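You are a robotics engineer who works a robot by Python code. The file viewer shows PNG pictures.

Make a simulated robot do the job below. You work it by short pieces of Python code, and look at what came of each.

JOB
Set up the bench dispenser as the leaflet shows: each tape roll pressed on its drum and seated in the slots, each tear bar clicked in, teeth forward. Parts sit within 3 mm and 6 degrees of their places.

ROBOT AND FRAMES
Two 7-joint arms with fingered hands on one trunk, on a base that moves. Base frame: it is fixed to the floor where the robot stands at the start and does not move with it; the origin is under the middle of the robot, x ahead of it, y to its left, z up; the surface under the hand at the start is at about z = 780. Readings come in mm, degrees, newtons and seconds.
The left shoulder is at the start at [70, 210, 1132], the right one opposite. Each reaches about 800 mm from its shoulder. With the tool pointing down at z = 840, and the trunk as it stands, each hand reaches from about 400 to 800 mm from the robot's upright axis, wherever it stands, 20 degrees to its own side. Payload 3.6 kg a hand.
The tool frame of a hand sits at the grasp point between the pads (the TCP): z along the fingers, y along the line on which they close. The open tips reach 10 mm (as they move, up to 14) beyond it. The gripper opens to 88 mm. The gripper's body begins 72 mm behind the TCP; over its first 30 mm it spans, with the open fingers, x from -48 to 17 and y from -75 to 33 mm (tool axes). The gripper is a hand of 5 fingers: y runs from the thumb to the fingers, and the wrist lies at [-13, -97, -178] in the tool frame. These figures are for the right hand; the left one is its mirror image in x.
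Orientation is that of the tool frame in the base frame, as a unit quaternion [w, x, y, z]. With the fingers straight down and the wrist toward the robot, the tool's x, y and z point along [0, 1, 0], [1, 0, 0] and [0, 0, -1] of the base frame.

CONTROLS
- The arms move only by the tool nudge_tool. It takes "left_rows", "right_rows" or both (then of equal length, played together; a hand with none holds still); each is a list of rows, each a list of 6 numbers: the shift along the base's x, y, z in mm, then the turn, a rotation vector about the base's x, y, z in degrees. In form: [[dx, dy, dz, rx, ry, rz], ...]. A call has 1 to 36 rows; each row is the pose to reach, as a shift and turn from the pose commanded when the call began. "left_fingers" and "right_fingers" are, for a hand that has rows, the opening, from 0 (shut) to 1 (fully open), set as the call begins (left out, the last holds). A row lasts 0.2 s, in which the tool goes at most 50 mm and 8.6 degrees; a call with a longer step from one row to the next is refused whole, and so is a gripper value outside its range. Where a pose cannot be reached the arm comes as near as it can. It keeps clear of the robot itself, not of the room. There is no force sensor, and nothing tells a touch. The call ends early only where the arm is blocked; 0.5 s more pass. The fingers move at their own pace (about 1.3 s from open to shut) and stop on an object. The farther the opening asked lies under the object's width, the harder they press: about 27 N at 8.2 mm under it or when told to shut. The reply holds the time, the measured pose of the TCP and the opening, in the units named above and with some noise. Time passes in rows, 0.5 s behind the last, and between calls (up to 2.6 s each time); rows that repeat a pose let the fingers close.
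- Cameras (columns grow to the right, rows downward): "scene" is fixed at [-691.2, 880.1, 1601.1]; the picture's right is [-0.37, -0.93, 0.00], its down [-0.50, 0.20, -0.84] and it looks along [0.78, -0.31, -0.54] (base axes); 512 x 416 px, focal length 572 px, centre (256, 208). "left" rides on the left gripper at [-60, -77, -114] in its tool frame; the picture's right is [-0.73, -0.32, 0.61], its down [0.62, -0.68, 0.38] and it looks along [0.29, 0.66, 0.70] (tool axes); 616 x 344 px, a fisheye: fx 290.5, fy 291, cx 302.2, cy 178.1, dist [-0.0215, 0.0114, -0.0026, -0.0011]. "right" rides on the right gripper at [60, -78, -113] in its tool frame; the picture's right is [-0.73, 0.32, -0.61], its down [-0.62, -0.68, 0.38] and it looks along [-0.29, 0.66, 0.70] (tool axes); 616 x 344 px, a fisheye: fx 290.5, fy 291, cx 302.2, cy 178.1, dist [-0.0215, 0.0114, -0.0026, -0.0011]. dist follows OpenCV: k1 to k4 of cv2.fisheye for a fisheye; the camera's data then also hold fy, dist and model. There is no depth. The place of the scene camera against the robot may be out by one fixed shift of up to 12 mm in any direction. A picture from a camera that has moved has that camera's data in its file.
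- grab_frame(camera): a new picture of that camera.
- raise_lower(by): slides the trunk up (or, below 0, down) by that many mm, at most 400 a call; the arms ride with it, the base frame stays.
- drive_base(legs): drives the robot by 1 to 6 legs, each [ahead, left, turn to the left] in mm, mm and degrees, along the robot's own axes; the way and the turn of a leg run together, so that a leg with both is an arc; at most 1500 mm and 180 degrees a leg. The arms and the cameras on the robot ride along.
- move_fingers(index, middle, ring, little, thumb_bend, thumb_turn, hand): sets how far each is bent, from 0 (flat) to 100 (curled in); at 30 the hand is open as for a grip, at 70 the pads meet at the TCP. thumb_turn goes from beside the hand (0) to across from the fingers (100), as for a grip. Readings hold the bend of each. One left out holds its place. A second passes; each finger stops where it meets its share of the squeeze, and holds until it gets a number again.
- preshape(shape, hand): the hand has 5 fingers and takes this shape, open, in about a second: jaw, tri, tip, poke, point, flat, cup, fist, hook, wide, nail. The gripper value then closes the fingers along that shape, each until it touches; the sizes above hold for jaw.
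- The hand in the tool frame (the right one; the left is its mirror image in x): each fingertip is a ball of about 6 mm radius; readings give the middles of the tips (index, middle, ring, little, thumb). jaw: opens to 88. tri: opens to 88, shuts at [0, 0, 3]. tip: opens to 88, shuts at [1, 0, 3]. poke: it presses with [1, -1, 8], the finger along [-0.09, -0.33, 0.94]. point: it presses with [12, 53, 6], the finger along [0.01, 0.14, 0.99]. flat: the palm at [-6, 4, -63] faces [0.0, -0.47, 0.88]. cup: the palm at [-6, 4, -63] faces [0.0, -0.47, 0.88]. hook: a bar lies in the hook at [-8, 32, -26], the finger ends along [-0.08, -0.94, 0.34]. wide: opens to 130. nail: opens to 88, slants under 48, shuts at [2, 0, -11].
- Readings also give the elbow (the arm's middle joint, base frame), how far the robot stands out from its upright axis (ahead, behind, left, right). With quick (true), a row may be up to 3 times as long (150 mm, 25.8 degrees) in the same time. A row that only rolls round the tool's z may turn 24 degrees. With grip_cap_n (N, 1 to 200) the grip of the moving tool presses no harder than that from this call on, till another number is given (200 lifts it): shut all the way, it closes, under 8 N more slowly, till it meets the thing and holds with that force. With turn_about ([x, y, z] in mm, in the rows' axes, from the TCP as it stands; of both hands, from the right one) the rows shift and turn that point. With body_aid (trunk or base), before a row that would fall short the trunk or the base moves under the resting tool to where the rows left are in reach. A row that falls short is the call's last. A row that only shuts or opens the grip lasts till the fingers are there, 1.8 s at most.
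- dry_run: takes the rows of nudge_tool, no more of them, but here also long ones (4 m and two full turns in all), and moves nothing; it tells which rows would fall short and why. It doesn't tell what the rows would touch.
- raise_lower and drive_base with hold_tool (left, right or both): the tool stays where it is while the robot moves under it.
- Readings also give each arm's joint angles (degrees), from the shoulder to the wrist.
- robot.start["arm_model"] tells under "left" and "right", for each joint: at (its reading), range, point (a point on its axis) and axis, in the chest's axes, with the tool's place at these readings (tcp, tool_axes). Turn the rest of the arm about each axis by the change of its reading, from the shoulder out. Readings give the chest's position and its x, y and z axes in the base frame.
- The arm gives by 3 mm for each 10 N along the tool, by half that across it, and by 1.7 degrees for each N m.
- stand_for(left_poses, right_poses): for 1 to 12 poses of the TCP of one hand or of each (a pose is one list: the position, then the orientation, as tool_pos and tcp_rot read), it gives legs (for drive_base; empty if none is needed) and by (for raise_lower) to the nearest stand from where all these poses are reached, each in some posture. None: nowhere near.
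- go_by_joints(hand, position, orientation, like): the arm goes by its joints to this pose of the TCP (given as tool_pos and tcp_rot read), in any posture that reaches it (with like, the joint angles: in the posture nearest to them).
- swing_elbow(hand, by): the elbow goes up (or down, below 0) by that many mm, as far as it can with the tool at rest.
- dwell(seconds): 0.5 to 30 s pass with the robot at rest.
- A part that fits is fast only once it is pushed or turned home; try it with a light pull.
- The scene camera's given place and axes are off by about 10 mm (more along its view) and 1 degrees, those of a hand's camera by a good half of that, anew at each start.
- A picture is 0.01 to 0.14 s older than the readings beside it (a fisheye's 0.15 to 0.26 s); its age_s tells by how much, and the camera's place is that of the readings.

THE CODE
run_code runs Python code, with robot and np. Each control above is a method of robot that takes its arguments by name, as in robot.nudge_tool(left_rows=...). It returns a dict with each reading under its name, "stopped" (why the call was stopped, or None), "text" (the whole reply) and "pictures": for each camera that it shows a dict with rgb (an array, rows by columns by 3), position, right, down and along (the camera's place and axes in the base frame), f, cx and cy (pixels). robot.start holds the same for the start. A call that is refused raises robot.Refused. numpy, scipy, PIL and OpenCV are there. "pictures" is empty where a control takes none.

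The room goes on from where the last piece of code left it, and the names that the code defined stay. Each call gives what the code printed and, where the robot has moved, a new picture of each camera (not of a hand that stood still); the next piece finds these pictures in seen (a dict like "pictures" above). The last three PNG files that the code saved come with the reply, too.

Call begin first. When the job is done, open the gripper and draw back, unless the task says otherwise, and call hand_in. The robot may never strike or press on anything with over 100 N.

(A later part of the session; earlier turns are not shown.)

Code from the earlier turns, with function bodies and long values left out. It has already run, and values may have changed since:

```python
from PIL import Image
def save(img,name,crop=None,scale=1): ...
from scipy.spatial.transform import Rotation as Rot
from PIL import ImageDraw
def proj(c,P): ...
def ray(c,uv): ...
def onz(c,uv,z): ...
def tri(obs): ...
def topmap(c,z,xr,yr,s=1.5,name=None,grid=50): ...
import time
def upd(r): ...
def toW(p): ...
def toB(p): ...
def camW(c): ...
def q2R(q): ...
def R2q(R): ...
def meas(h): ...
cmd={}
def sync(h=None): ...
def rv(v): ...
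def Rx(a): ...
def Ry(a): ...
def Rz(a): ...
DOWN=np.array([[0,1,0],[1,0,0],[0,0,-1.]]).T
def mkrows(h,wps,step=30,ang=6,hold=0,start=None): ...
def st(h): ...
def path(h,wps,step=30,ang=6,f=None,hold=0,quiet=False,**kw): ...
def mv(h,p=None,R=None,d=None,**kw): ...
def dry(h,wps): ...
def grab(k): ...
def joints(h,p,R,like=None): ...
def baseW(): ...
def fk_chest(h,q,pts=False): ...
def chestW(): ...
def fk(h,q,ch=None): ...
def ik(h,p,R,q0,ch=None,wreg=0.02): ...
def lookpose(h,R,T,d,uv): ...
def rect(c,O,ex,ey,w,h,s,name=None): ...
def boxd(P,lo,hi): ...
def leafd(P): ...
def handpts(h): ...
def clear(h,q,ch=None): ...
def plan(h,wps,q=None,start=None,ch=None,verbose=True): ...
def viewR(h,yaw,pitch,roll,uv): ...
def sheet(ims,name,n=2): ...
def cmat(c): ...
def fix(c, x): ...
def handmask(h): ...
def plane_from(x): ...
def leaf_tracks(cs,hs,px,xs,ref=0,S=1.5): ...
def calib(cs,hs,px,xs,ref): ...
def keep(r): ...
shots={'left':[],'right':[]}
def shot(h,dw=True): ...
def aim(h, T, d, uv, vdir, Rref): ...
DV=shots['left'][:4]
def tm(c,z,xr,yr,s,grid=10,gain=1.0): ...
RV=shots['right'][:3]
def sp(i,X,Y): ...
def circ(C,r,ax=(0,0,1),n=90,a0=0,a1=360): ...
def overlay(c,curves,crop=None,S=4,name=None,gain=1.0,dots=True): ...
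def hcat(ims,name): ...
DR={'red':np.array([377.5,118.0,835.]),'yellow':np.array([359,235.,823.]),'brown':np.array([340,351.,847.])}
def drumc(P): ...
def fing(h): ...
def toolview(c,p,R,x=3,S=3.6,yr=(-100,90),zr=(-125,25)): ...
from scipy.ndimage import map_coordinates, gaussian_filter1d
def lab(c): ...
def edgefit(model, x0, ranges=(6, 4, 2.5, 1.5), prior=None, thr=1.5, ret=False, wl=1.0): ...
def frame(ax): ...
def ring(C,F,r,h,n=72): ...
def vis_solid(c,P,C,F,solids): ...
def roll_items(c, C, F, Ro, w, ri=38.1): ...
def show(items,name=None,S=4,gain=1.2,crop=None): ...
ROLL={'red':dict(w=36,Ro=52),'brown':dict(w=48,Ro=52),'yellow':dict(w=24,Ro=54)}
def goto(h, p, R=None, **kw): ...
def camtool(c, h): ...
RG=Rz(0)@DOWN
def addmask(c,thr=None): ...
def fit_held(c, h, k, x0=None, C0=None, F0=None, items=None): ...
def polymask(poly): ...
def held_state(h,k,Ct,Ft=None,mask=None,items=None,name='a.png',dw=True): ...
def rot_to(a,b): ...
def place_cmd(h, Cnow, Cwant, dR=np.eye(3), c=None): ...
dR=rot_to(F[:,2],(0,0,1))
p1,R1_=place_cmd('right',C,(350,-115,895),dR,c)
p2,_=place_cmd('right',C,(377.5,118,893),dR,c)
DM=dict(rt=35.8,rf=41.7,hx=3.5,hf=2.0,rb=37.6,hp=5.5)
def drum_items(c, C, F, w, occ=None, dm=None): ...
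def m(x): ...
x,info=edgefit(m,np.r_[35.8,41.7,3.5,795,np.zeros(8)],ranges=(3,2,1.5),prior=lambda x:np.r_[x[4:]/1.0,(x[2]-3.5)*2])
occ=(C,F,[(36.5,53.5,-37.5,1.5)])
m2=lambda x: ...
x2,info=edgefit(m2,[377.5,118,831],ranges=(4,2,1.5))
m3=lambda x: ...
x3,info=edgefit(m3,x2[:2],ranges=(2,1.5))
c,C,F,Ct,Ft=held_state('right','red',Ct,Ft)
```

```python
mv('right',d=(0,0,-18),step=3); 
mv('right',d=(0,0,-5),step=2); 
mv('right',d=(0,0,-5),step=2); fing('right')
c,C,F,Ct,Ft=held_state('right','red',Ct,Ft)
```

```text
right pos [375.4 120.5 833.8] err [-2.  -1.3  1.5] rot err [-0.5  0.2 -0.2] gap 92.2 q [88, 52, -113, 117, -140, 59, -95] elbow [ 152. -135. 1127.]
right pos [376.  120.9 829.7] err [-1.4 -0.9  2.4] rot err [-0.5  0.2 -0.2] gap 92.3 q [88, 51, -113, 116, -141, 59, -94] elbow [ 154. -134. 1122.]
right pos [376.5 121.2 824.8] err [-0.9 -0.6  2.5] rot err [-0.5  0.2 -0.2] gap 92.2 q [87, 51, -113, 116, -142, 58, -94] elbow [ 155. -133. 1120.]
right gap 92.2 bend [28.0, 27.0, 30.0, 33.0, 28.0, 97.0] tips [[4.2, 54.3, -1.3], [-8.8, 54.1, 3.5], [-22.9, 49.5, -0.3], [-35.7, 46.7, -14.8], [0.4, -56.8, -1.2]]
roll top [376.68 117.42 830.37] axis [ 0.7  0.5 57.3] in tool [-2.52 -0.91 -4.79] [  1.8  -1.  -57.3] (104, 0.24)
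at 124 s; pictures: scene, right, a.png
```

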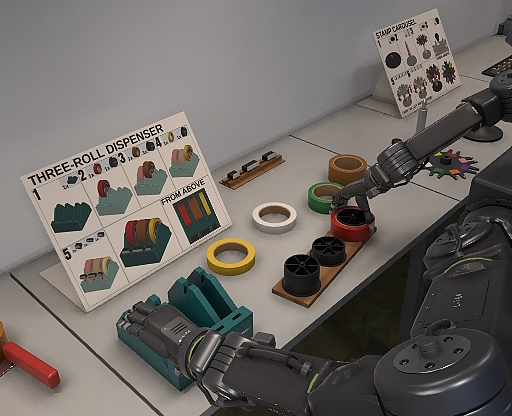

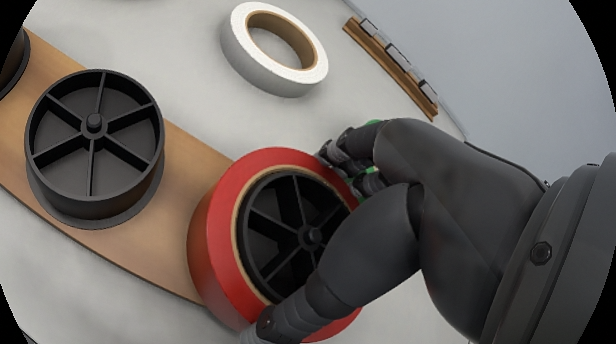

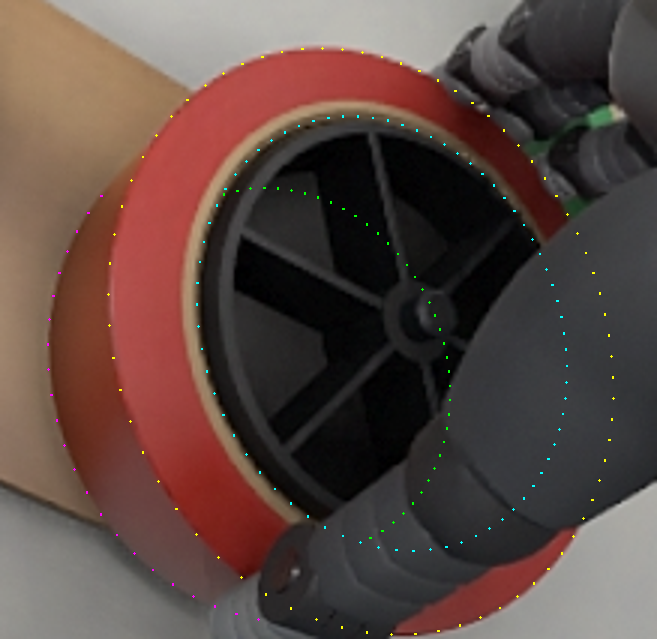

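```python
def asm_items(c,C,F,k):
    # roll with its drum inside; C: centre of the roll's open-side face
    w=ROLL[k]['w'];Ro=ROLL[k]['Ro']; sol=[(37.9,Ro,-w,0),(0,37.5,-w,-1),(0,35.6,-w,1.5),(0,41.5,-w-2,-w)]; out=[]
    for r,h in((Ro,0),(41.0,0),(Ro,-w)):
        P,T=ring(C,F,r,h); out.append((c,P,T,vis_solid(c,P,C,F,sol)))
    return out
def drum_stick(c,C,F,k):
    # height of the drum's top face over the roll's face, from the rim's inner edge
    def m(x):
        P,T=ring(C+F@np.r_[0,0,x[0]],F,x[1],0); return [(c,P,T,np.ones(len(P),bool))]
    x,info=edgefit(m,[1.5,33.2],ranges=(2,1.5),thr=0.5); return x,info,m(x)
for i in range(4):
    mv('right',d=(0,0,-3),step=1.5)
    c,C,F,Ct,Ft=held_state('right','red',Ct,Ft,items=lambda c,C,F:asm_items(c,C,F,'red'),name=None,dw=False)
    x,info,it=drum_stick(c,C,F,'red'); print('   stick',x,info)
    if meas('right')[0][2]-cmd['right'][0][2]>10: break
fing('right'); show(asm_items(c,C,F,'red')+it,'a.png',S=4,gain=1.7);
```

```text
right pos [377.2 120.1 825. ] err [-0.2 -1.6  5.7] rot err [-0.5 -0.2 -0.2] gap 92.2 q [87, 51, -113, 116, -142, 58, -94] elbow [ 157. -131. 1120.]
roll top [377.6  118.49 829.64] axis [ 0.7 -0.4 57.3] in tool [-2.79 -0.85 -5.25] [  0.9  -0.7 -57.3] (97, 0.22)
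   stick [ 2.14 33.9 ] (34, 0.08)
right pos [376.4 120.6 824.2] err [-1.  -1.2  7.9] rot err [-0.5 -0.5 -0.3] gap 92.2 q [87, 51, -114, 115, -143, 58, -93] elbow [ 156. -130. 1124.]
roll top [376.36 117.89 828.42] axis [ 0.2 -0.5 57.3] in tool [-2.89 -0.86 -5.51] [  0.9  -0.9 -57.3] (96, 0.18)
   stick [ 2.02 33.92] (35, 0.03)
right pos [376.4 120.8 823.8] err [-1.  -0.9 10.5] rot err [-0.4 -0.7 -0.2] gap 92.2 q [87, 51, -114, 115, -143, 58, -93] elbow [ 156. -130. 1124.]
roll top [376.47 117.96 828.31] axis [ 0.2 -0.4 57.3] in tool [-3.   -0.79 -5.78] [  1.   -0.8 -57.3] (96, 0.23)
   stick [ 2.  33.9] (33, 0.04)
right gap 92.2 bend [28.0, 27.0, 30.0, 33.0, 27.0, 97.0] tips [[4.2, 54.3, -1.3], [-8.8, 54.1, 3.5], [-23.6, 51.8, -0.3], [-35.7, 46.7, -14.8], [0.3, -56.6, -1.8]]
at 126 s; pictures: scene, a.png
```

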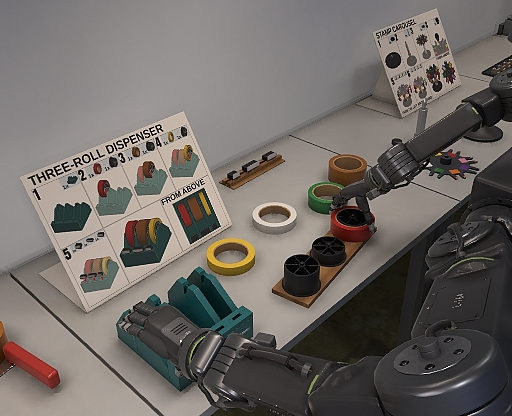

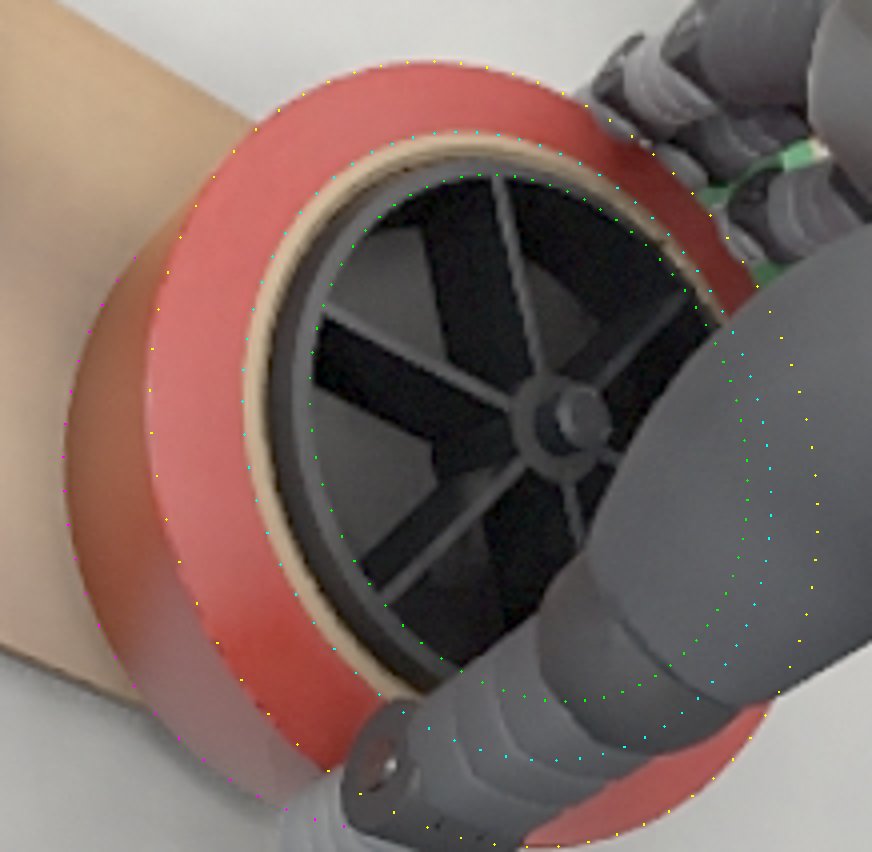

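```python
mv('right',d=(0,0,-3.5),step=1.5,hold=2)
mv('right',d=(0,0,16.5),step=3)
c,C,F,Ct,Ft=held_state('right','red',Ct,Ft,items=lambda c,C,F:asm_items(c,C,F,'red'),name=None)
x,info,it=drum_stick(c,C,F,'red'); print('   stick',x,info)
fing('right'); show(asm_items(c,C,F,'red')+it,'a.png',S=4,gain=1.7);
```

```text
right pos [375.5 121.3 822.2] err [-1.9 -0.4 12.4] rot err [-0.4 -0.3 -0. ] gap 93.2 q [87, 51, -114, 115, -143, 57, -93] elbow [ 155. -131. 1119.]
right pos [376.9 122.1 829.2] err [-0.5  0.4  2.9] rot err [-0.4  0.1 -0.2] gap 93.1 q [88, 51, -114, 116, -141, 58, -94] elbow [ 155. -134. 1127.]
roll top [378.5  117.61 832.81] axis [ 0.4  0.3 57.3] in tool [-2.56  1.42 -4.95] [  1.7  -1.5 -57.3] (99, 0.16)
   stick [ 1.89 33.87] (34, 0.02)
right gap 93.1 bend [26.0, 26.0, 28.0, 33.0, 34.0, 97.0] tips [[5.0, 56.3, -2.5], [-10.5, 55.9, 1.0], [-23.1, 52.7, -0.6], [-35.7, 46.7, -14.8], [0.5, -54.6, 0.0]]
at 129 s; pictures: scene, right, a.png
```

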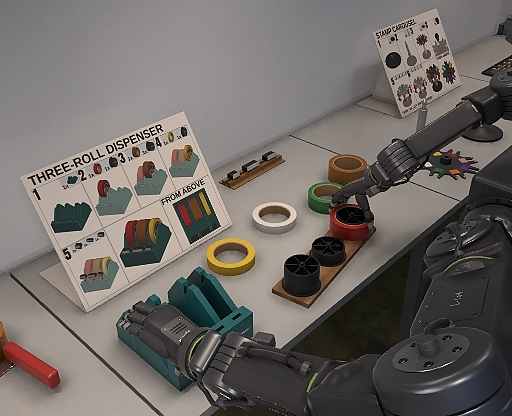

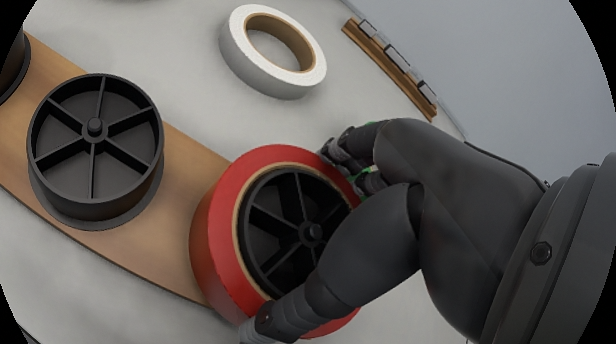

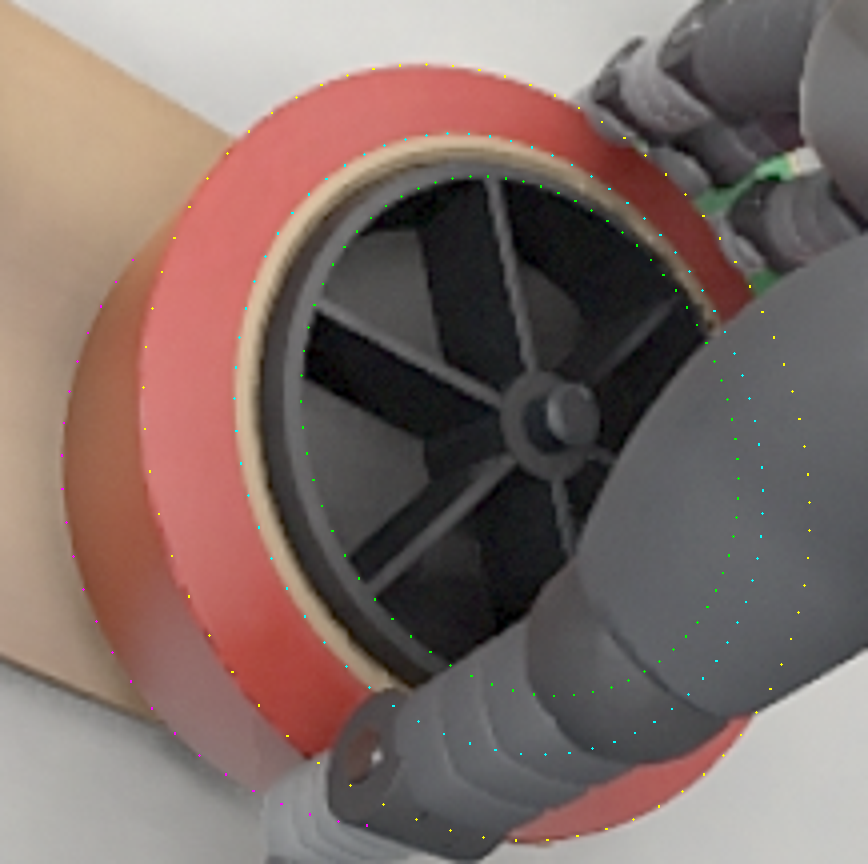

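```python
mv('right',d=(-1,0,-4.5),step=2,hold=1)
mv('right',d=(0,0,0),f=1.0,hold=3); fing('right')
mv('right',d=(0,0,50),step=12)
c=shot('right'); c['mask']=polymask([(250,344),(258,315),(310,295),(330,255),(370,200),(330,150),(330,125),(385,110),(616,140),(616,344)])
C,F,info,it=fit_held(c,'right','red',C0=np.array([377,118,829.]),F0=np.eye(3),items=lambda c,C,F:asm_items(c,C,F,'red')); print(C,F[:,2]*57.3,info); show(it,'a.png',S=3)
RHR=np.array([[0,0,1],[1,0,0],[0,1,0.]]).T   # right hand pointing left, index up
RHL=np.array([[1,0,0],[0,-1,0],[0,0,-1.]]).T # left hand from above, thumb on the left
c0,Rc=chestW(); print(c0)
for dz in(0,80,140):
    ch=(c0+[0,0,dz],Rc); print('trunk',dz)
    plan('right',[((377,118,930),RG),((420,370,950),RHR)],ch=ch)
    Rl=Ry(-15)@RHL
    plan('left',[((400,600,1060),Rz(-60)@Ry(-20)@DOWN),((410,390,1050),Rl),((410,390,995),Rl),((428,668,990),Rl),((428,668,898),Rl),((428,552,898),Rl)],ch=ch)
```

```text
right pos [375.4 121.1 824.2] err [-1.  -0.6  2.4] rot err [-0.6 -0.  -0.2] gap 93.8 q [87, 51, -114, 116, -142, 58, -93] elbow [ 157. -130. 1122.]
right pos [375.6 121.  823.7] err [-0.8 -0.7  1.9] rot err [-0.5  0.  -0.2] gap 129.9 q [87, 51, -114, 116, -142, 58, -94] elbow [ 157. -130. 1122.]
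right gap 129.9 bend [13.0, 15.0, 12.0, 0.0, 0.0, 100.0] tips [[4.8, 69.8, -13.2], [-9.2, 70.2, -11.3], [-23.3, 71.5, -14.7], [-39.3, 65.2, -31.6], [-0.3, -70.7, -13.8]]
right pos [375.  120.5 874.8] err [-1.4 -1.2  3. ] rot err [-0.6  0.1 -0.2] gap 129.9 q [93, 53, -111, 119, -134, 62, -98] elbow [ 149. -140. 1147.]
[378.15 117.89 828.92] [ 0.13 -0.53 57.3 ] (140, 0.22)
[-125.75  300.4  1144.3 ]
trunk 0
[377. 118. 930.] q [ 104.   53. -114.  122. -127.   64.  -99.] err 0.0 {}
[420. 370. 950.] q [  34.   24.  -52.   95. -117.    9. -112.] err 0.0 {'drums': 25}
[ 400.  600. 1060.] q [ 81.  74. -70.  92. 129. -60. -50.] err 0.0 {}
[ 410.  390. 1050.] q [102.  44. -92.  96. 113. -58. -45.] err 0.0 {}
[410. 390. 995.] q [ 94.  45. -92.  98. 107. -54. -46.] err 0.0 {}
[428. 668. 990.] q [ 101.   64. -103.   71.  132.  -73.  -94.] err 0.0 {}
[428. 668. 898.] q [  82.   63.  -92.   70.  129.  -66. -100.] err 0.0 {'disp': -4}
[428. 552. 898.] q [ 78.  58. -86.  86. 116. -57. -79.] err 0.0 {'disp': -4}
trunk 80
[377. 118. 930.] q [  88.   52. -110.  118. -141.   62.  -96.] err 0.0 {}
[420. 370. 950.] q [  47.   27.  -80.   82. -112.  -16. -104.] err 0.0 {'drums': 29}
[ 400.  600. 1060.] q [-42. 124.  13.  92.  13.  41.  77.] err 0.0 {}
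[ 410.  390. 1050.] q [-60. 144.  47.  99. -38.  31. 113.] err 0.0 {}
[410. 390. 995.] q [-65. 146.  44.  98. -37.  23. 108.] err 2.3 {}
[428. 668. 990.] q [-60. 132.  20.  70.  -2.  56.  55.] err 0.0 {}
[428. 668. 898.] q [-65. 144.   0.  75.  33.  45.  27.] err 23.0 {'disp': 5}
[428. 552. 898.] q [-65. 146.  13.  87.  26.  30.  37.] err 18.0 {'disp': 3}
trunk 140
[377. 118. 930.] q [  76.   50. -107.  112. -150.   59.  -94.] err 0.0 {}
[420. 370. 950.] q [  15.    3.  -25.   77.  -90.   29. -171.] err 12.1 {'drums': 48}
[ 400.  600. 1060.] q [ 57.  72. -64.  90. -50.  49. 114.] err 0.0 {}
[ 410.  390. 1050.] q [ 84.  44. -92.  97. -80.  47. 132.] err 0.0 {}
[410. 390. 995.] q [ 76.  43. -91.  94. -84.  43. 129.] err 0.0 {}
[428. 668. 990.] q [ 78.  61. -95.  66. -48.  62.  74.] err 0.0 {}
[428. 668. 898.] q [ 66.  53. -93.  53. -43.  58.  62.] err 0.0 {'disp': -4}
[428. 552. 898.] q [ 64.  51. -88.  72. -60.  46.  85.] err 0.0 {'disp': -4}
at 135 s; pictures: scene, right, a.png
```

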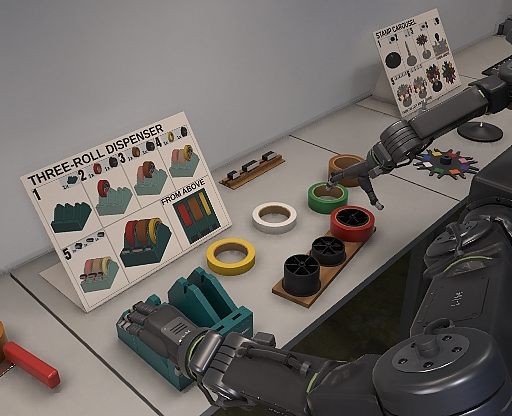

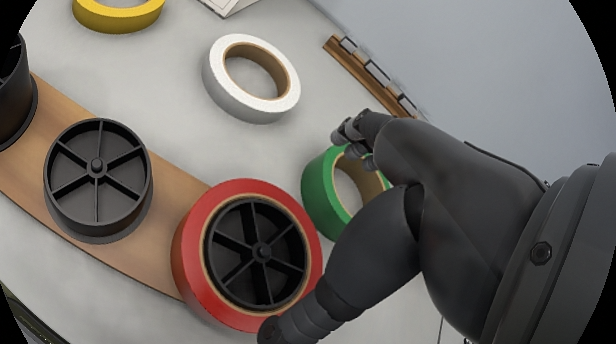

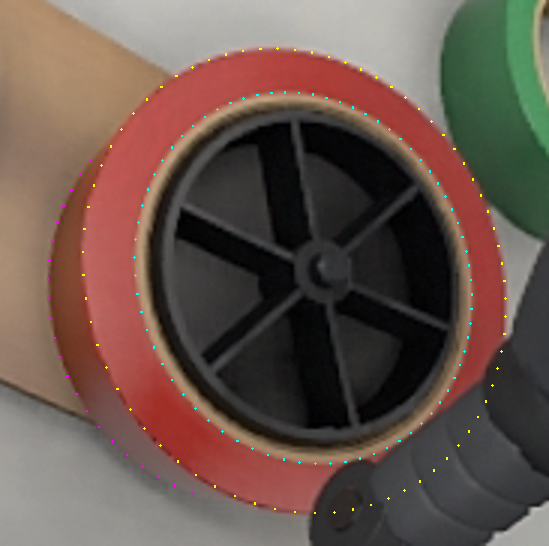

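```python
pl=np.array([440,470,1020.]); Rl0=Rz(-45)@DOWN
wr_=aim('right',pl+[0,0,30],270,(170,170),(0.7,0.7,-0.15),Rz(40)@Ry(-55)@DOWN); print(wr_[0])
plan('right',[((377,118,950),RG),wr_]); plan('left',[((360,650,1040),Rz(-30)@Ry(-25)@DOWN),(pl,Rl0)]);
```

```text
[ 393.74  325.33 1082.25]
[377. 118. 950.] q [ 109.   53. -115.  122. -124.   64. -100.] err 0.0 {}
[ 394.  325. 1082.] q [  42.   27.  -43.  126. -163.   46. -146.] err 0.0 {}
[ 360.  650. 1040.] q [ 61.  96. -60. 116. 111. -29. -20.] err 0.0 {}
[ 440.  470. 1020.] q [ 98.  52. -92.  96.  96. -57.  -0.] err 0.0 {}
at 135 s; pictures: none, as the robot has not moved
```

```python
path('left',[((360,650,1040),Rz(-30)@Ry(-25)@DOWN),(pl+[10,10,0],Rl0)])
path('right',[((377,118,950),RG),wr_])
ims=[]
for g in (62,48,36,24):
    mv('left',d=(0,0,0),f=g/88,hold=2,quiet=True); fing('left'); ims.append(shot('right'))
p,R=meas('left')
sheet([toolview(c,p,R,x=-3,S=4.4,yr=(-80,75),zr=(-115,20)) for c in ims],'a.png')
```

```text
left pos [ 450.4  481.  1021.7] err [0.4 1.  1.7] rot err [-0.1 -0.  -0. ] gap 87.8 q [76, 48, -59, 94, 83, -74, -3] elbow [ 164.  718. 1100.]
right pos [ 392.4  324.8 1084.2] err [-1.3 -0.5  2. ] rot err [-0.2  0.1 -0.5] gap 129.9 q [44, 29, -44, 127, -164, 47, -143] elbow [150. -41. 954.]
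left gap 64.6 bend [42.0, 42.0, 42.0, 42.0, 40.0, 99.0] tips [[-5.1, 35.8, 4.0], [9.1, 37.5, 2.7], [22.9, 38.0, -0.1], [34.7, 39.1, -11.4], [0.0, -38.1, 3.3]]
left gap 49.6 bend [48.0, 48.0, 48.0, 48.0, 46.0, 99.0] tips [[-5.4, 29.7, 5.1], [8.1, 30.1, 3.0], [23.4, 30.6, 0.8], [34.8, 32.3, -9.7], [-0.1, -31.4, 3.3]]
left gap 36.1 bend [54.0, 54.0, 53.0, 53.0, 52.0, 100.0] tips [[-5.0, 24.3, 2.9], [8.4, 23.3, 2.8], [23.7, 25.2, -0.5], [35.8, 26.4, -10.6], [0.0, -24.6, 1.4]]
left gap 21.8 bend [60.0, 59.0, 59.0, 59.0, 60.0, 100.0] tips [[-4.6, 16.9, 2.2], [8.7, 18.2, 3.1], [23.5, 18.1, 0.5], [35.9, 20.9, -11.0], [0.0, -18.4, 2.7]]
at 150 s; pictures: scene, right, left, a.png
```

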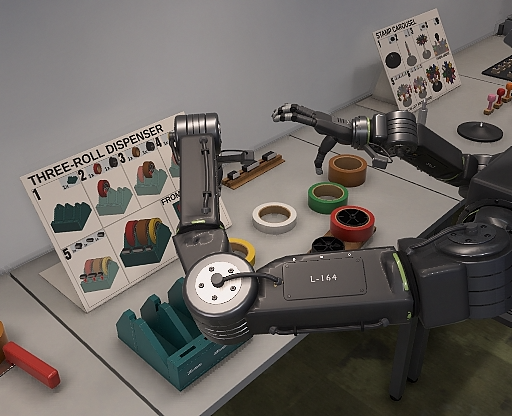

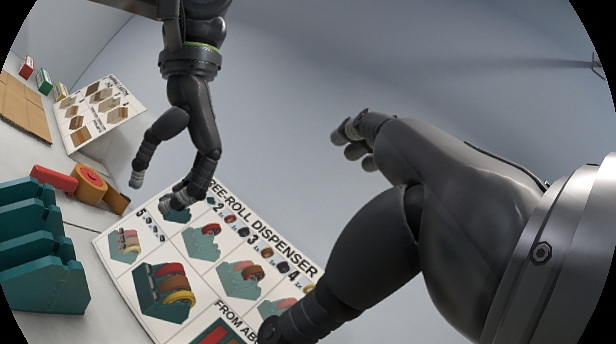

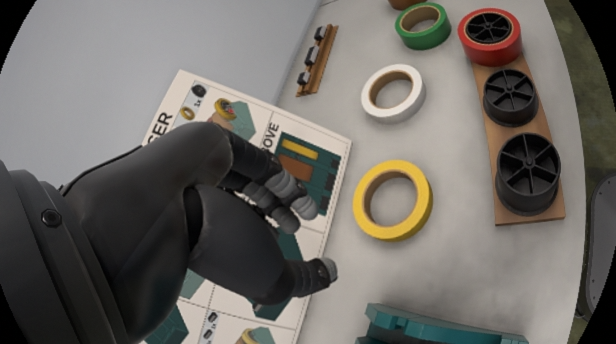

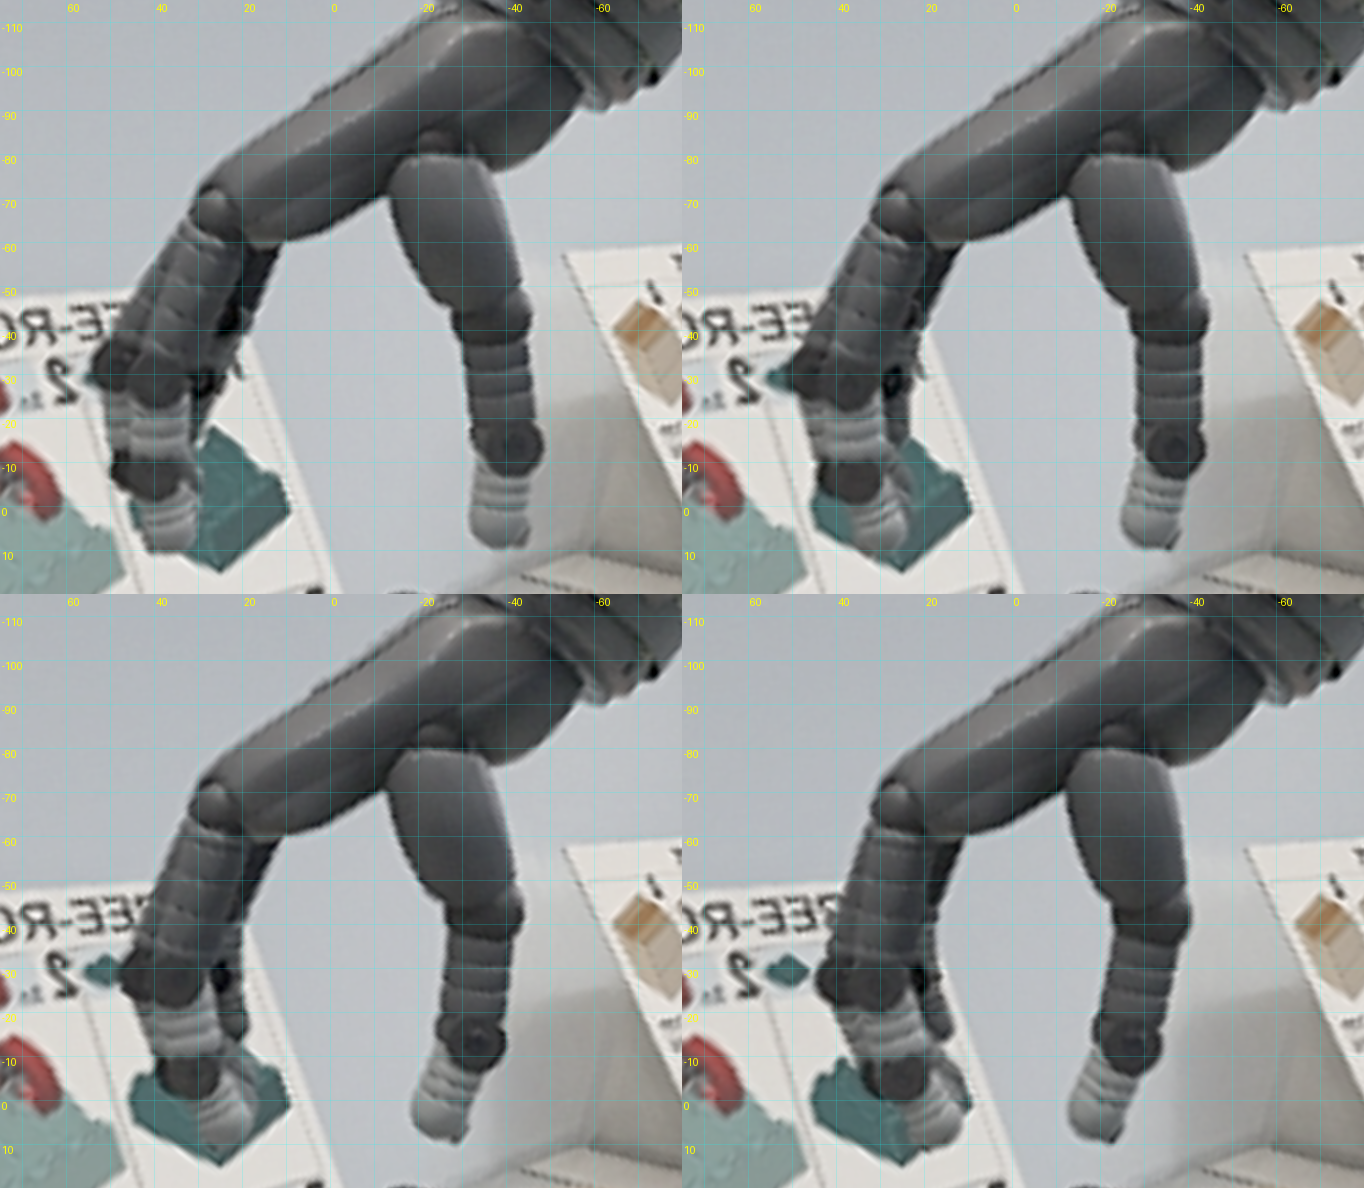

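```python
def planeview(c,O,ex,ey,w,h,S,lx,ly,gain=1.6,grid=10):
    c=dict(c); c['rgb']=np.clip(255*(c['rgb']/255.)**(1/gain),0,255).astype(np.uint8)
    im=Image.fromarray(rect(c,O,ex,ey,w,h,S)); dr=ImageDraw.Draw(im,'RGBA'); O=np.asarray(O,float)
    if grid:
      for a in np.arange(0,w,grid): dr.line([(a*S,0),(a*S,im.height)],fill=(0,255,255,50)); dr.text((a*S+2,2),'%d'%(O[lx]+a*ex[lx]),fill=(255,255,0))
      for a in np.arange(0,h,grid): dr.line([(0,a*S),(im.width,a*S)],fill=(0,255,255,50)); dr.text((2,a*S),'%d'%(O[ly]+a*ey[ly]),fill=(255,255,0))
    return im
cl=shots['right'][-1]
hcat([planeview(DV[3],(480,647.5,890),(-1,0,0),(0,0,-1),80,70,8,0,2,2.2),planeview(DV[3],(480,580,890),(-1,0,0),(0,0,-1),80,70,8,0,2,2.2)],'a.png')
RL8=Ry(-8)@RHL
plan('left',[((410,400,1070),RL8),((410,400,995),RL8),((424,668,990),RL8),((424,668,898),RL8)])
dry('left',[((410,400,1070),RL8),((410,400,995),RL8),((424,668,990),RL8),((424,668,898),RL8)]);
```

```text
[ 410.  400. 1070.] q [107.  42. -96.  89. 124. -64. -49.] err 0.0 {}
[410. 400. 995.] q [ 97.  43. -94.  92. 116. -58. -50.] err 0.0 {}
[424. 668. 990.] q [ 106.   59. -111.   66.  138.  -78.  -93.] err 0.0 {}
[424. 668. 898.] q [  89.   59. -101.   64.  133.  -72.  -98.] err 0.0 {'disp': -3}
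every row is in reach
left fingertips at the last pose, as now bent (base frame): [[112.0, 766.0, 894.0], [125.0, 771.0, 896.0], [137.0, 777.0, 901.0], [149.0, 779.0, 913.0], [101.0, 801.0, 895.0]]
at 150 s; pictures: scene, a.png
```

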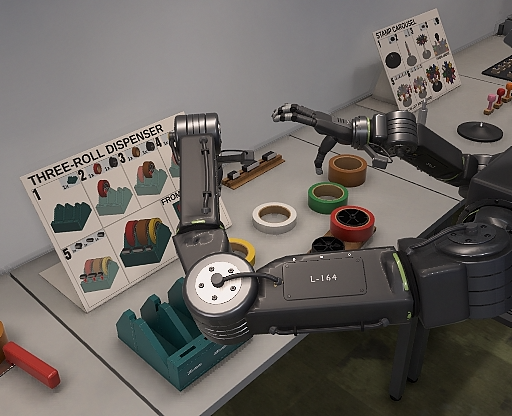

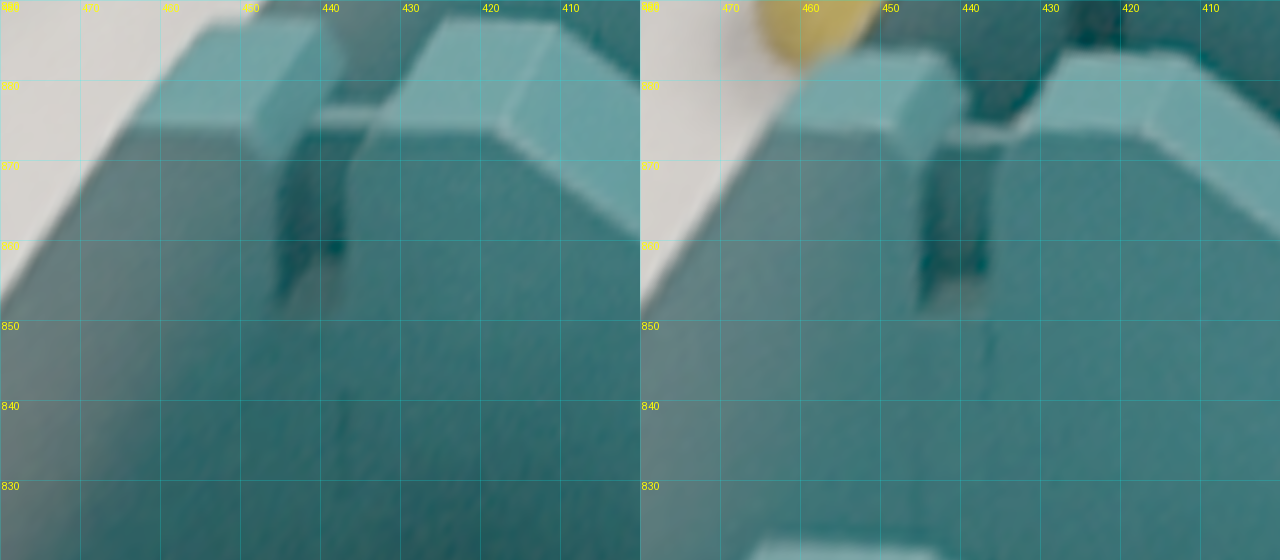

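```python
path('right',[((377,118,950),RG)])
mv('left',(410,470,1075),RL8,f=66/88)
Cr=np.array([377.5,118,829.]); pg=Cr-RG@np.array([-3,2,-11.])
goto('right',pg+[0,0,45],RG,step=20)
MASKO=polymask([(250,344),(258,315),(310,295),(330,255),(370,200),(330,150),(330,125),(385,110),(616,140),(616,344)])
c=shot('right'); c['mask']=MASKO
C,F,info,it=fit_held(c,'right','red',C0=Cr,F0=np.eye(3),items=lambda c,C,F:asm_items(c,C,F,'red')); print(C,F[:,2]*57.3,info)
p,R=camtool(c,'right'); print('in tool',R.T@(C-p))
```

```text
right pos [375.7 117.3 951.8] err [-1.3 -0.7  1.8] rot err [-0.3  0.1 -0. ] gap 129.9 q [78, 56, -78, 124, -128, 81, -112] elbow [ 134. -148. 1108.]
left pos [ 409.9  470.2 1074.5] err [-0.1  0.2 -0.5] rot err [-0.3 -0.   0. ] gap 67.6 q [99, 50, -83, 89, 120, -74, -53] elbow [ 157.  726. 1183.]
right pos [375.5 120.8 862.6] err [-1.  -0.8  1.4] rot err [-0.3 -0.  -0. ] gap 129.9 q [78, 54, -95, 120, -141, 69, -103] elbow [ 141. -141. 1097.]
[377.37 117.4  830.46] [ 0.12 -0.29 57.3 ] (135, 0.24)
in tool [-2.3   1.72 33.39]
at 157 s; pictures: scene, right, left
```

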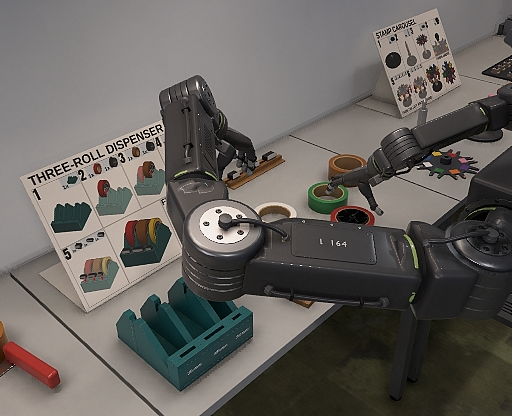

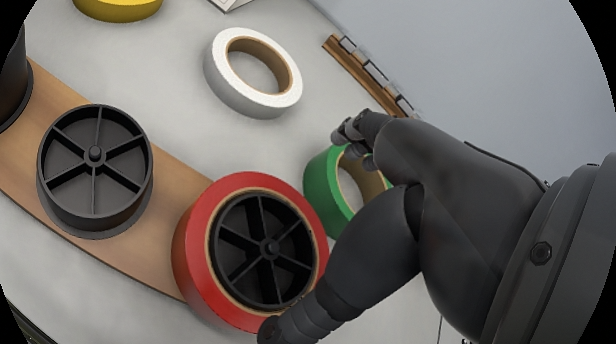

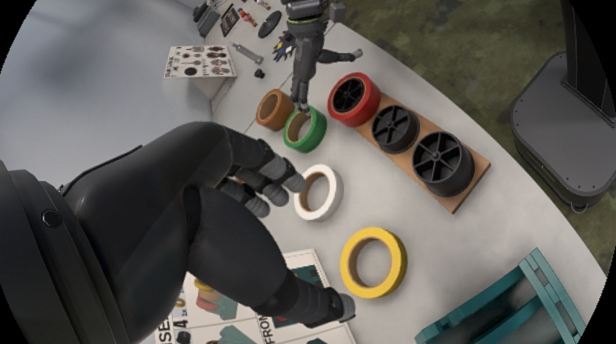

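```python
def held(k,name='a.png',dw=True):
    global c,C,F,Ct,Ft
    c,C,F,Ct,Ft=held_state('right',k,Ct,Ft,items=lambda c,C,F:asm_items(c,C,F,k),name=name,dw=dw); fing('right')
mv('right',d=(-0.3,0.7,-45),step=9)
mv('right',d=(0,0,0),f=0.0,hold=4,grip_cap_n=15)
Ct=np.array([-3,1,-10.]); Ft=RG.T@np.eye(3)
held('red',None,False)
mv('right',d=(0,0,14),step=3.5)
held('red',None)
upd(robot.dwell(seconds=3)); held('red')
```

```text
right pos [374.3 121.5 818.3] err [-1.9 -0.7  2.1] rot err [-0.3  0.1 -0. ] gap 129.9 q [73, 53, -97, 117, -147, 66, -100] elbow [ 140. -136. 1074.]
right pos [374.6 121.6 819.5] err [-1.7 -0.6  3.3] rot err [-0.3 -0.  -0.2] gap 98.6 q [73, 53, -97, 117, -147, 66, -100] elbow [ 142. -137. 1076.]
roll top [376.13 118.37 829.32] axis [ 0.2 -0.3 57.3] in tool [ -2.83   0.88 -10.44] [ -0.7   0.3 -57.3] (91, 0.22)
right gap 98.6 bend [25.0, 26.0, 28.0, 30.0, 12.0, 97.0] tips [[4.9, 57.5, -2.1], [-10.2, 56.3, 1.2], [-24.1, 53.7, -0.9], [-36.3, 48.5, -16.4], [-0.1, -54.6, -1.8]]
right pos [375.2 122.5 832.1] err [-1.   0.3  1.9] rot err [-0.3  0.1 -0.2] gap 98.7 q [74, 53, -96, 118, -145, 67, -101] elbow [ 138. -140. 1082.]
roll top [377.34 117.16 839.  ] axis [ 3.2  0.  57.2] in tool [-3.68  1.28 -6.49] [ -0.3   3.1 -57.2] (79, 0.31)
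right gap 98.2 bend [27.0, 26.0, 28.0, 30.0, 14.0, 97.0] tips [[5.7, 56.3, -2.0], [-9.5, 54.4, 1.1], [-23.0, 51.8, -0.4], [-36.3, 48.5, -16.4], [-0.9, -56.1, -1.6]]
roll top [377.02 117.2  838.87] axis [ 3.1 -1.3 57.2] in tool [-3.65  0.97 -6.56] [ -1.6   2.9 -57.2] (82, 0.34)
right gap 98.7 bend [27.0, 27.0, 29.0, 30.0, 13.0, 97.0] tips [[5.1, 55.0, -1.3], [-9.5, 54.4, 1.1], [-23.0, 51.8, -0.4], [-36.3, 48.5, -16.4], [-0.2, -56.7, -2.1]]
at 167 s; pictures: scene, right, a.png
```

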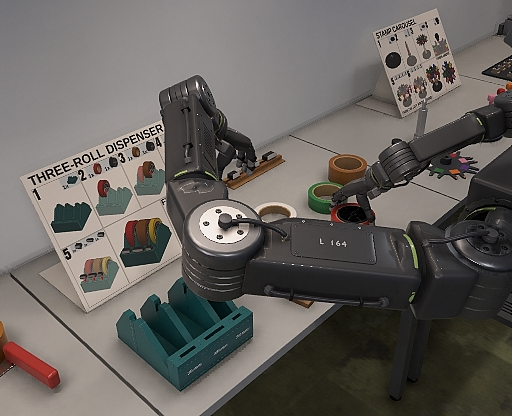

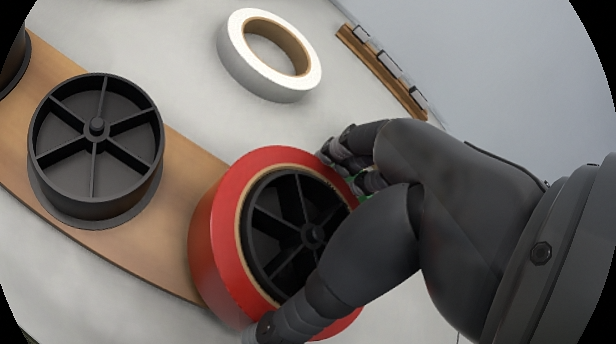

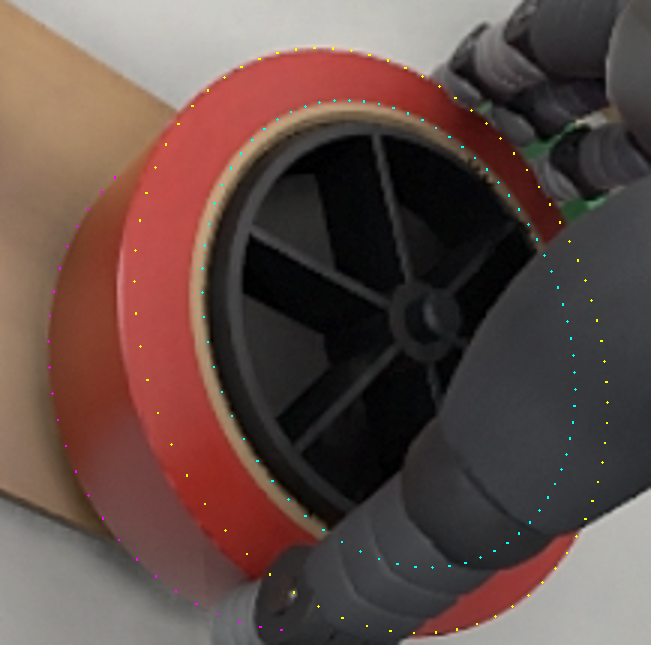

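```python
def escore(items):
    tot=0
    for c,P,T,vis in items:
        uv=proj(c,P); t=proj(c,P+T*0.3)-uv; t/=np.maximum(np.linalg.norm(t,axis=1,keepdims=True),1e-9); n=np.c_[-t[:,1],t[:,0]]
        H,W=c['rgb'].shape[:2]; vis=vis&(uv[:,0]>4)&(uv[:,0]<W-5)&(uv[:,1]>4)&(uv[:,1]<H-5)
        if 'mask' in c: vis&=c['mask'][np.clip(uv[:,1].round().astype(int),0,H-1),np.clip(uv[:,0].round().astype(int),0,W-1)]==0
        L=lab(c); g=lambda Q: np.stack([map_coordinates(L[...,k],[Q[:,1],Q[:,0]],order=1,mode='nearest') for k in range(3)],-1)
        tot+=np.sqrt(np.linalg.norm(g(uv+0.8*n)-g(uv-0.8*n),axis=1))[vis].sum()
    return tot
def multi(m,x0,sig,n=10,ranges=(6,4,2.5,1.5),prior=None,seed=0):
    rs=np.random.RandomState(seed); best=None
    for i in range(n):
        xi=np.array(x0,float)+(rs.randn(len(x0))*sig if i else 0)
        try: x,info=edgefit(m,xi,ranges=ranges,prior=prior)
        except Exception as e: continue
        sc_=escore(m(x))
        if best is None or sc_>best[0]: best=(sc_,x,info)
    return best[1],best[2]+(int(best[0]),)
_vs=vis_solid
def asm_items(c,C,F,k):
    w=ROLL[k]['w'];Ro=ROLL[k]['Ro']; out=[]
    cl=F.T@(c['position']-C); t=np.linspace(0,2*np.pi,72,endpoint=False); facing=(cl[0]*np.cos(t)+cl[1]*np.sin(t))
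    top=cl[2]>0; bot=cl[2]<-w
    P,T=ring(C,F,Ro,0); out.append((c,P,T,(facing>Ro)|top))
    P,T=ring(C,F,Ro,-w); out.append((c,P,T,(facing>Ro)|bot))
    if top:
        P,T=ring(C,F,41.0,0); out.append((c,P,T,(41+(facing-41)*2/cl[2]>37.5)))
        P,T=ring(C,F,37.9,0); out.append((c,P,T,facing>20))
        P,T=ring(C,F,33.9,2.0); out.append((c,P,T,np.ones(72,bool)))
    if bot:
        P,T=ring(C,F,41.5,-w-2); out.append((c,P,T,facing<20))
        P,T=ring(C,F,41.5,-w); out.append((c,P,T,facing>60))
    # side lines
    D=np.hypot(cl[0],cl[1])
    if D>Ro+5:
        a0=np.arctan2(cl[1],cl[0]); da=np.arccos(Ro/D); hs_=np.linspace(-w+3,-3,8)
        for a in(a0-da,a0+da):
            P=C+np.c_[np.full(8,Ro*np.cos(a)),np.full(8,Ro*np.sin(a)),hs_]@F.T; out.append((c,P,np.tile(F[:,2],(8,1)),np.ones(8,bool)))
    return out
def fit_held(c,h,k,x0=None,C0=None,F0=None,items=None,n=8):
    it=items or (lambda c,C,F: roll_items(c,C,F,ROLL[k]['Ro'],ROLL[k]['w'],37.9))
    m=lambda x: it(c,C0+x[:3],F0@rv([x[3],x[4],0]))
    x,info=multi(m,np.zeros(5),np.array([2,2,2,2,2.]),n=n if items else 2)
    return C0+x[:3],F0@rv([x[3],x[4],0]),info,m(x)
t0=time.time()
Ct=np.array([-3,1,-9.]); Ft=RG.T@np.eye(3)
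held('red',dw=False); print(time.time()-t0)
```

```text
roll top [376.14 117.79 838.53] axis [ 0.7  0.3 57.3] in tool [-3.06  0.09 -6.23] [ -0.    0.6 -57.3] (152, 0.21, 678)
right gap 98.7 bend [27.0, 27.0, 29.0, 30.0, 13.0, 97.0] tips [[5.1, 55.0, -1.3], [-9.5, 54.4, 1.1], [-23.0, 51.8, -0.4], [-36.3, 48.5, -16.4], [-0.2, -56.7, -2.1]]
2.130120277404785
at 167 s; pictures: a.png
```

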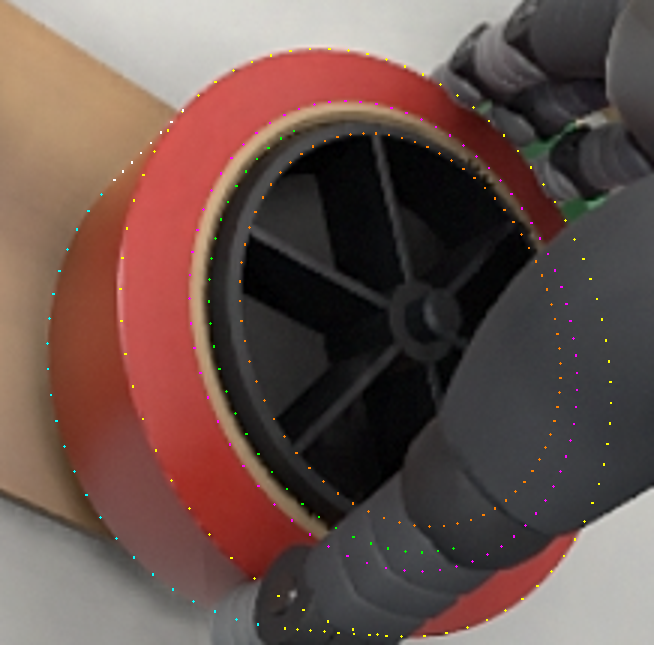

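```python
W1=[((385,125,900),RG,12),((440,250,925),Rx(45)@RG,14)]
plan('right',W1+[((440,360,950),RHR)])
path('right',W1,ang=4,grip_cap_n=18)
held('red')
```

```text
[385. 125. 900.] q [  99.   51. -113.  119. -132.   63.  -98.] err 0.0 {'drums': 5, 'rolls': 24}
[440. 250. 925.] q [  69.   46.  -81.  104. -126.   35.  -96.] err 0.0 {'drums': 43}
[440. 360. 950.] q [  44.   28.  -62.   91. -110.    2. -110.] err 0.0 {'drums': 29}
right pos [438.6 248.7 927.8] err [-1.4 -1.3  2.8] rot err [-0.5  0.3  0.1] gap 97.2 q [70, 47, -82, 106, -126, 35, -95] elbow [ 161. -114. 1069.]
roll top [438.17 242.45 929.28] axis [  1.2 -39.7  41.3] in tool [-3.25 -0.33 -5.63] [  0.6   0.9 -57.3] (144, 0.17, 718)
right gap 97.2 bend [27.0, 27.0, 29.0, 30.0, 14.0, 97.0] tips [[4.8, 54.2, -1.5], [-8.6, 53.6, 1.2], [-23.5, 50.9, 0.6], [-36.3, 48.5, -16.4], [-0.1, -57.3, -1.7]]
at 171 s; pictures: scene, right, a.png
```

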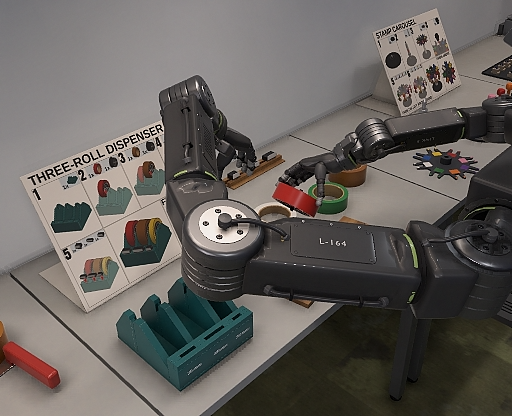

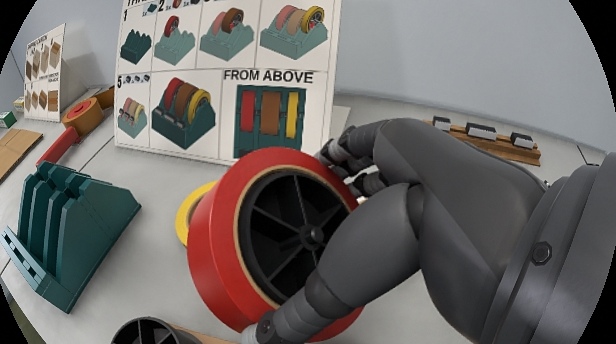

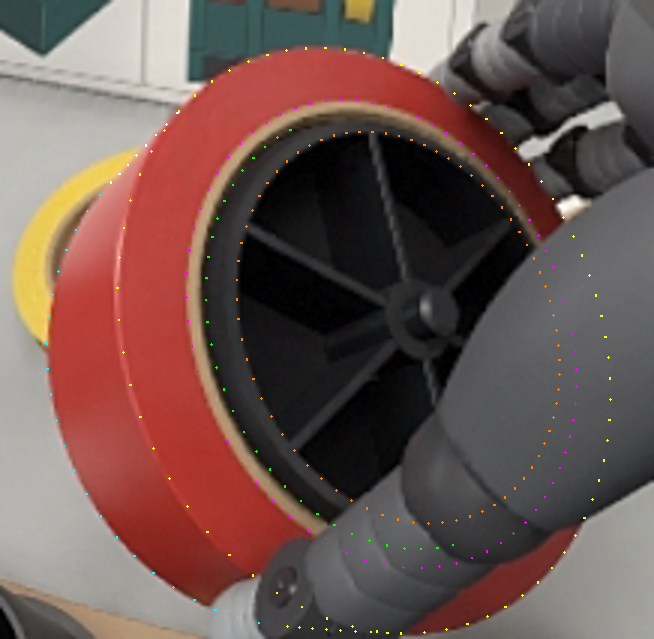

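```python
path('right',[((440,360,950),RHR,14)],ang=4)
held('red',None)
mid=C-F[:,2]*18; print('mid',mid)
OFFL=np.array([12,0,47.5])   # roll centre in the left tool frame
pl=mid-RL8@OFFL; print(pl)
goto('left',pl+[0,0,45],RL8,step=20)
cl=shot('left'); cl['mask']=polymask([(0,344),(0,140),(60,170),(135,130),(220,115),(290,150),(312,180),(300,205),(280,222),(300,270),(360,290),(360,330),(300,344)])
Cl,Fl,info,it=fit_held(cl,'left','red',C0=C,F0=F,items=lambda c,C,F:asm_items(c,C,F,'red')); print(Cl,Fl[:,2]*57.3,info); show(it,'a.png',S=4)
p,R=camtool(cl,'left'); print('mid in left tool',R.T@(Cl-Fl[:,2]*18-p))
```

```text
right pos [438.3 360.7 952.1] err [-1.7  0.7  2.1] rot err [-0.6  0.2 -0.1] gap 96.6 q [44, 29, -63, 93, -136, 2, -84] elbow [145. -41. 949.]
roll top [438.54 354.53 948.91] axis [  1.3 -57.2   2.6] in tool [-3.55 -0.3  -5.56] [  2.1   1.3 -57.2] (147, 0.17, 629)
right gap 96.6 bend [27.0, 27.0, 29.0, 30.0, 14.0, 97.0] tips [[4.8, 54.2, -1.5], [-9.6, 54.6, 2.0], [-23.5, 50.9, 0.6], [-36.3, 48.5, -16.4], [-1.8, -56.9, -2.3]]
mid [438.13 372.51 948.1 ]
[419.64 372.51 993.46]
left pos [ 419.3  372.  1039.9] err [ 0.2 -0.9  0.6] rot err [-0.1  0.   0. ] gap 67.6 q [96, 38, -85, 89, 113, -65, -44] elbow [ 202.  676. 1174.]
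[438.61 352.77 946.48] [  0.5  -57.22   3.07] (127, 0.24, 511)
mid in left tool [ 4.63  1.8  95.02]
at 177 s; pictures: scene, right, left, a.png
```

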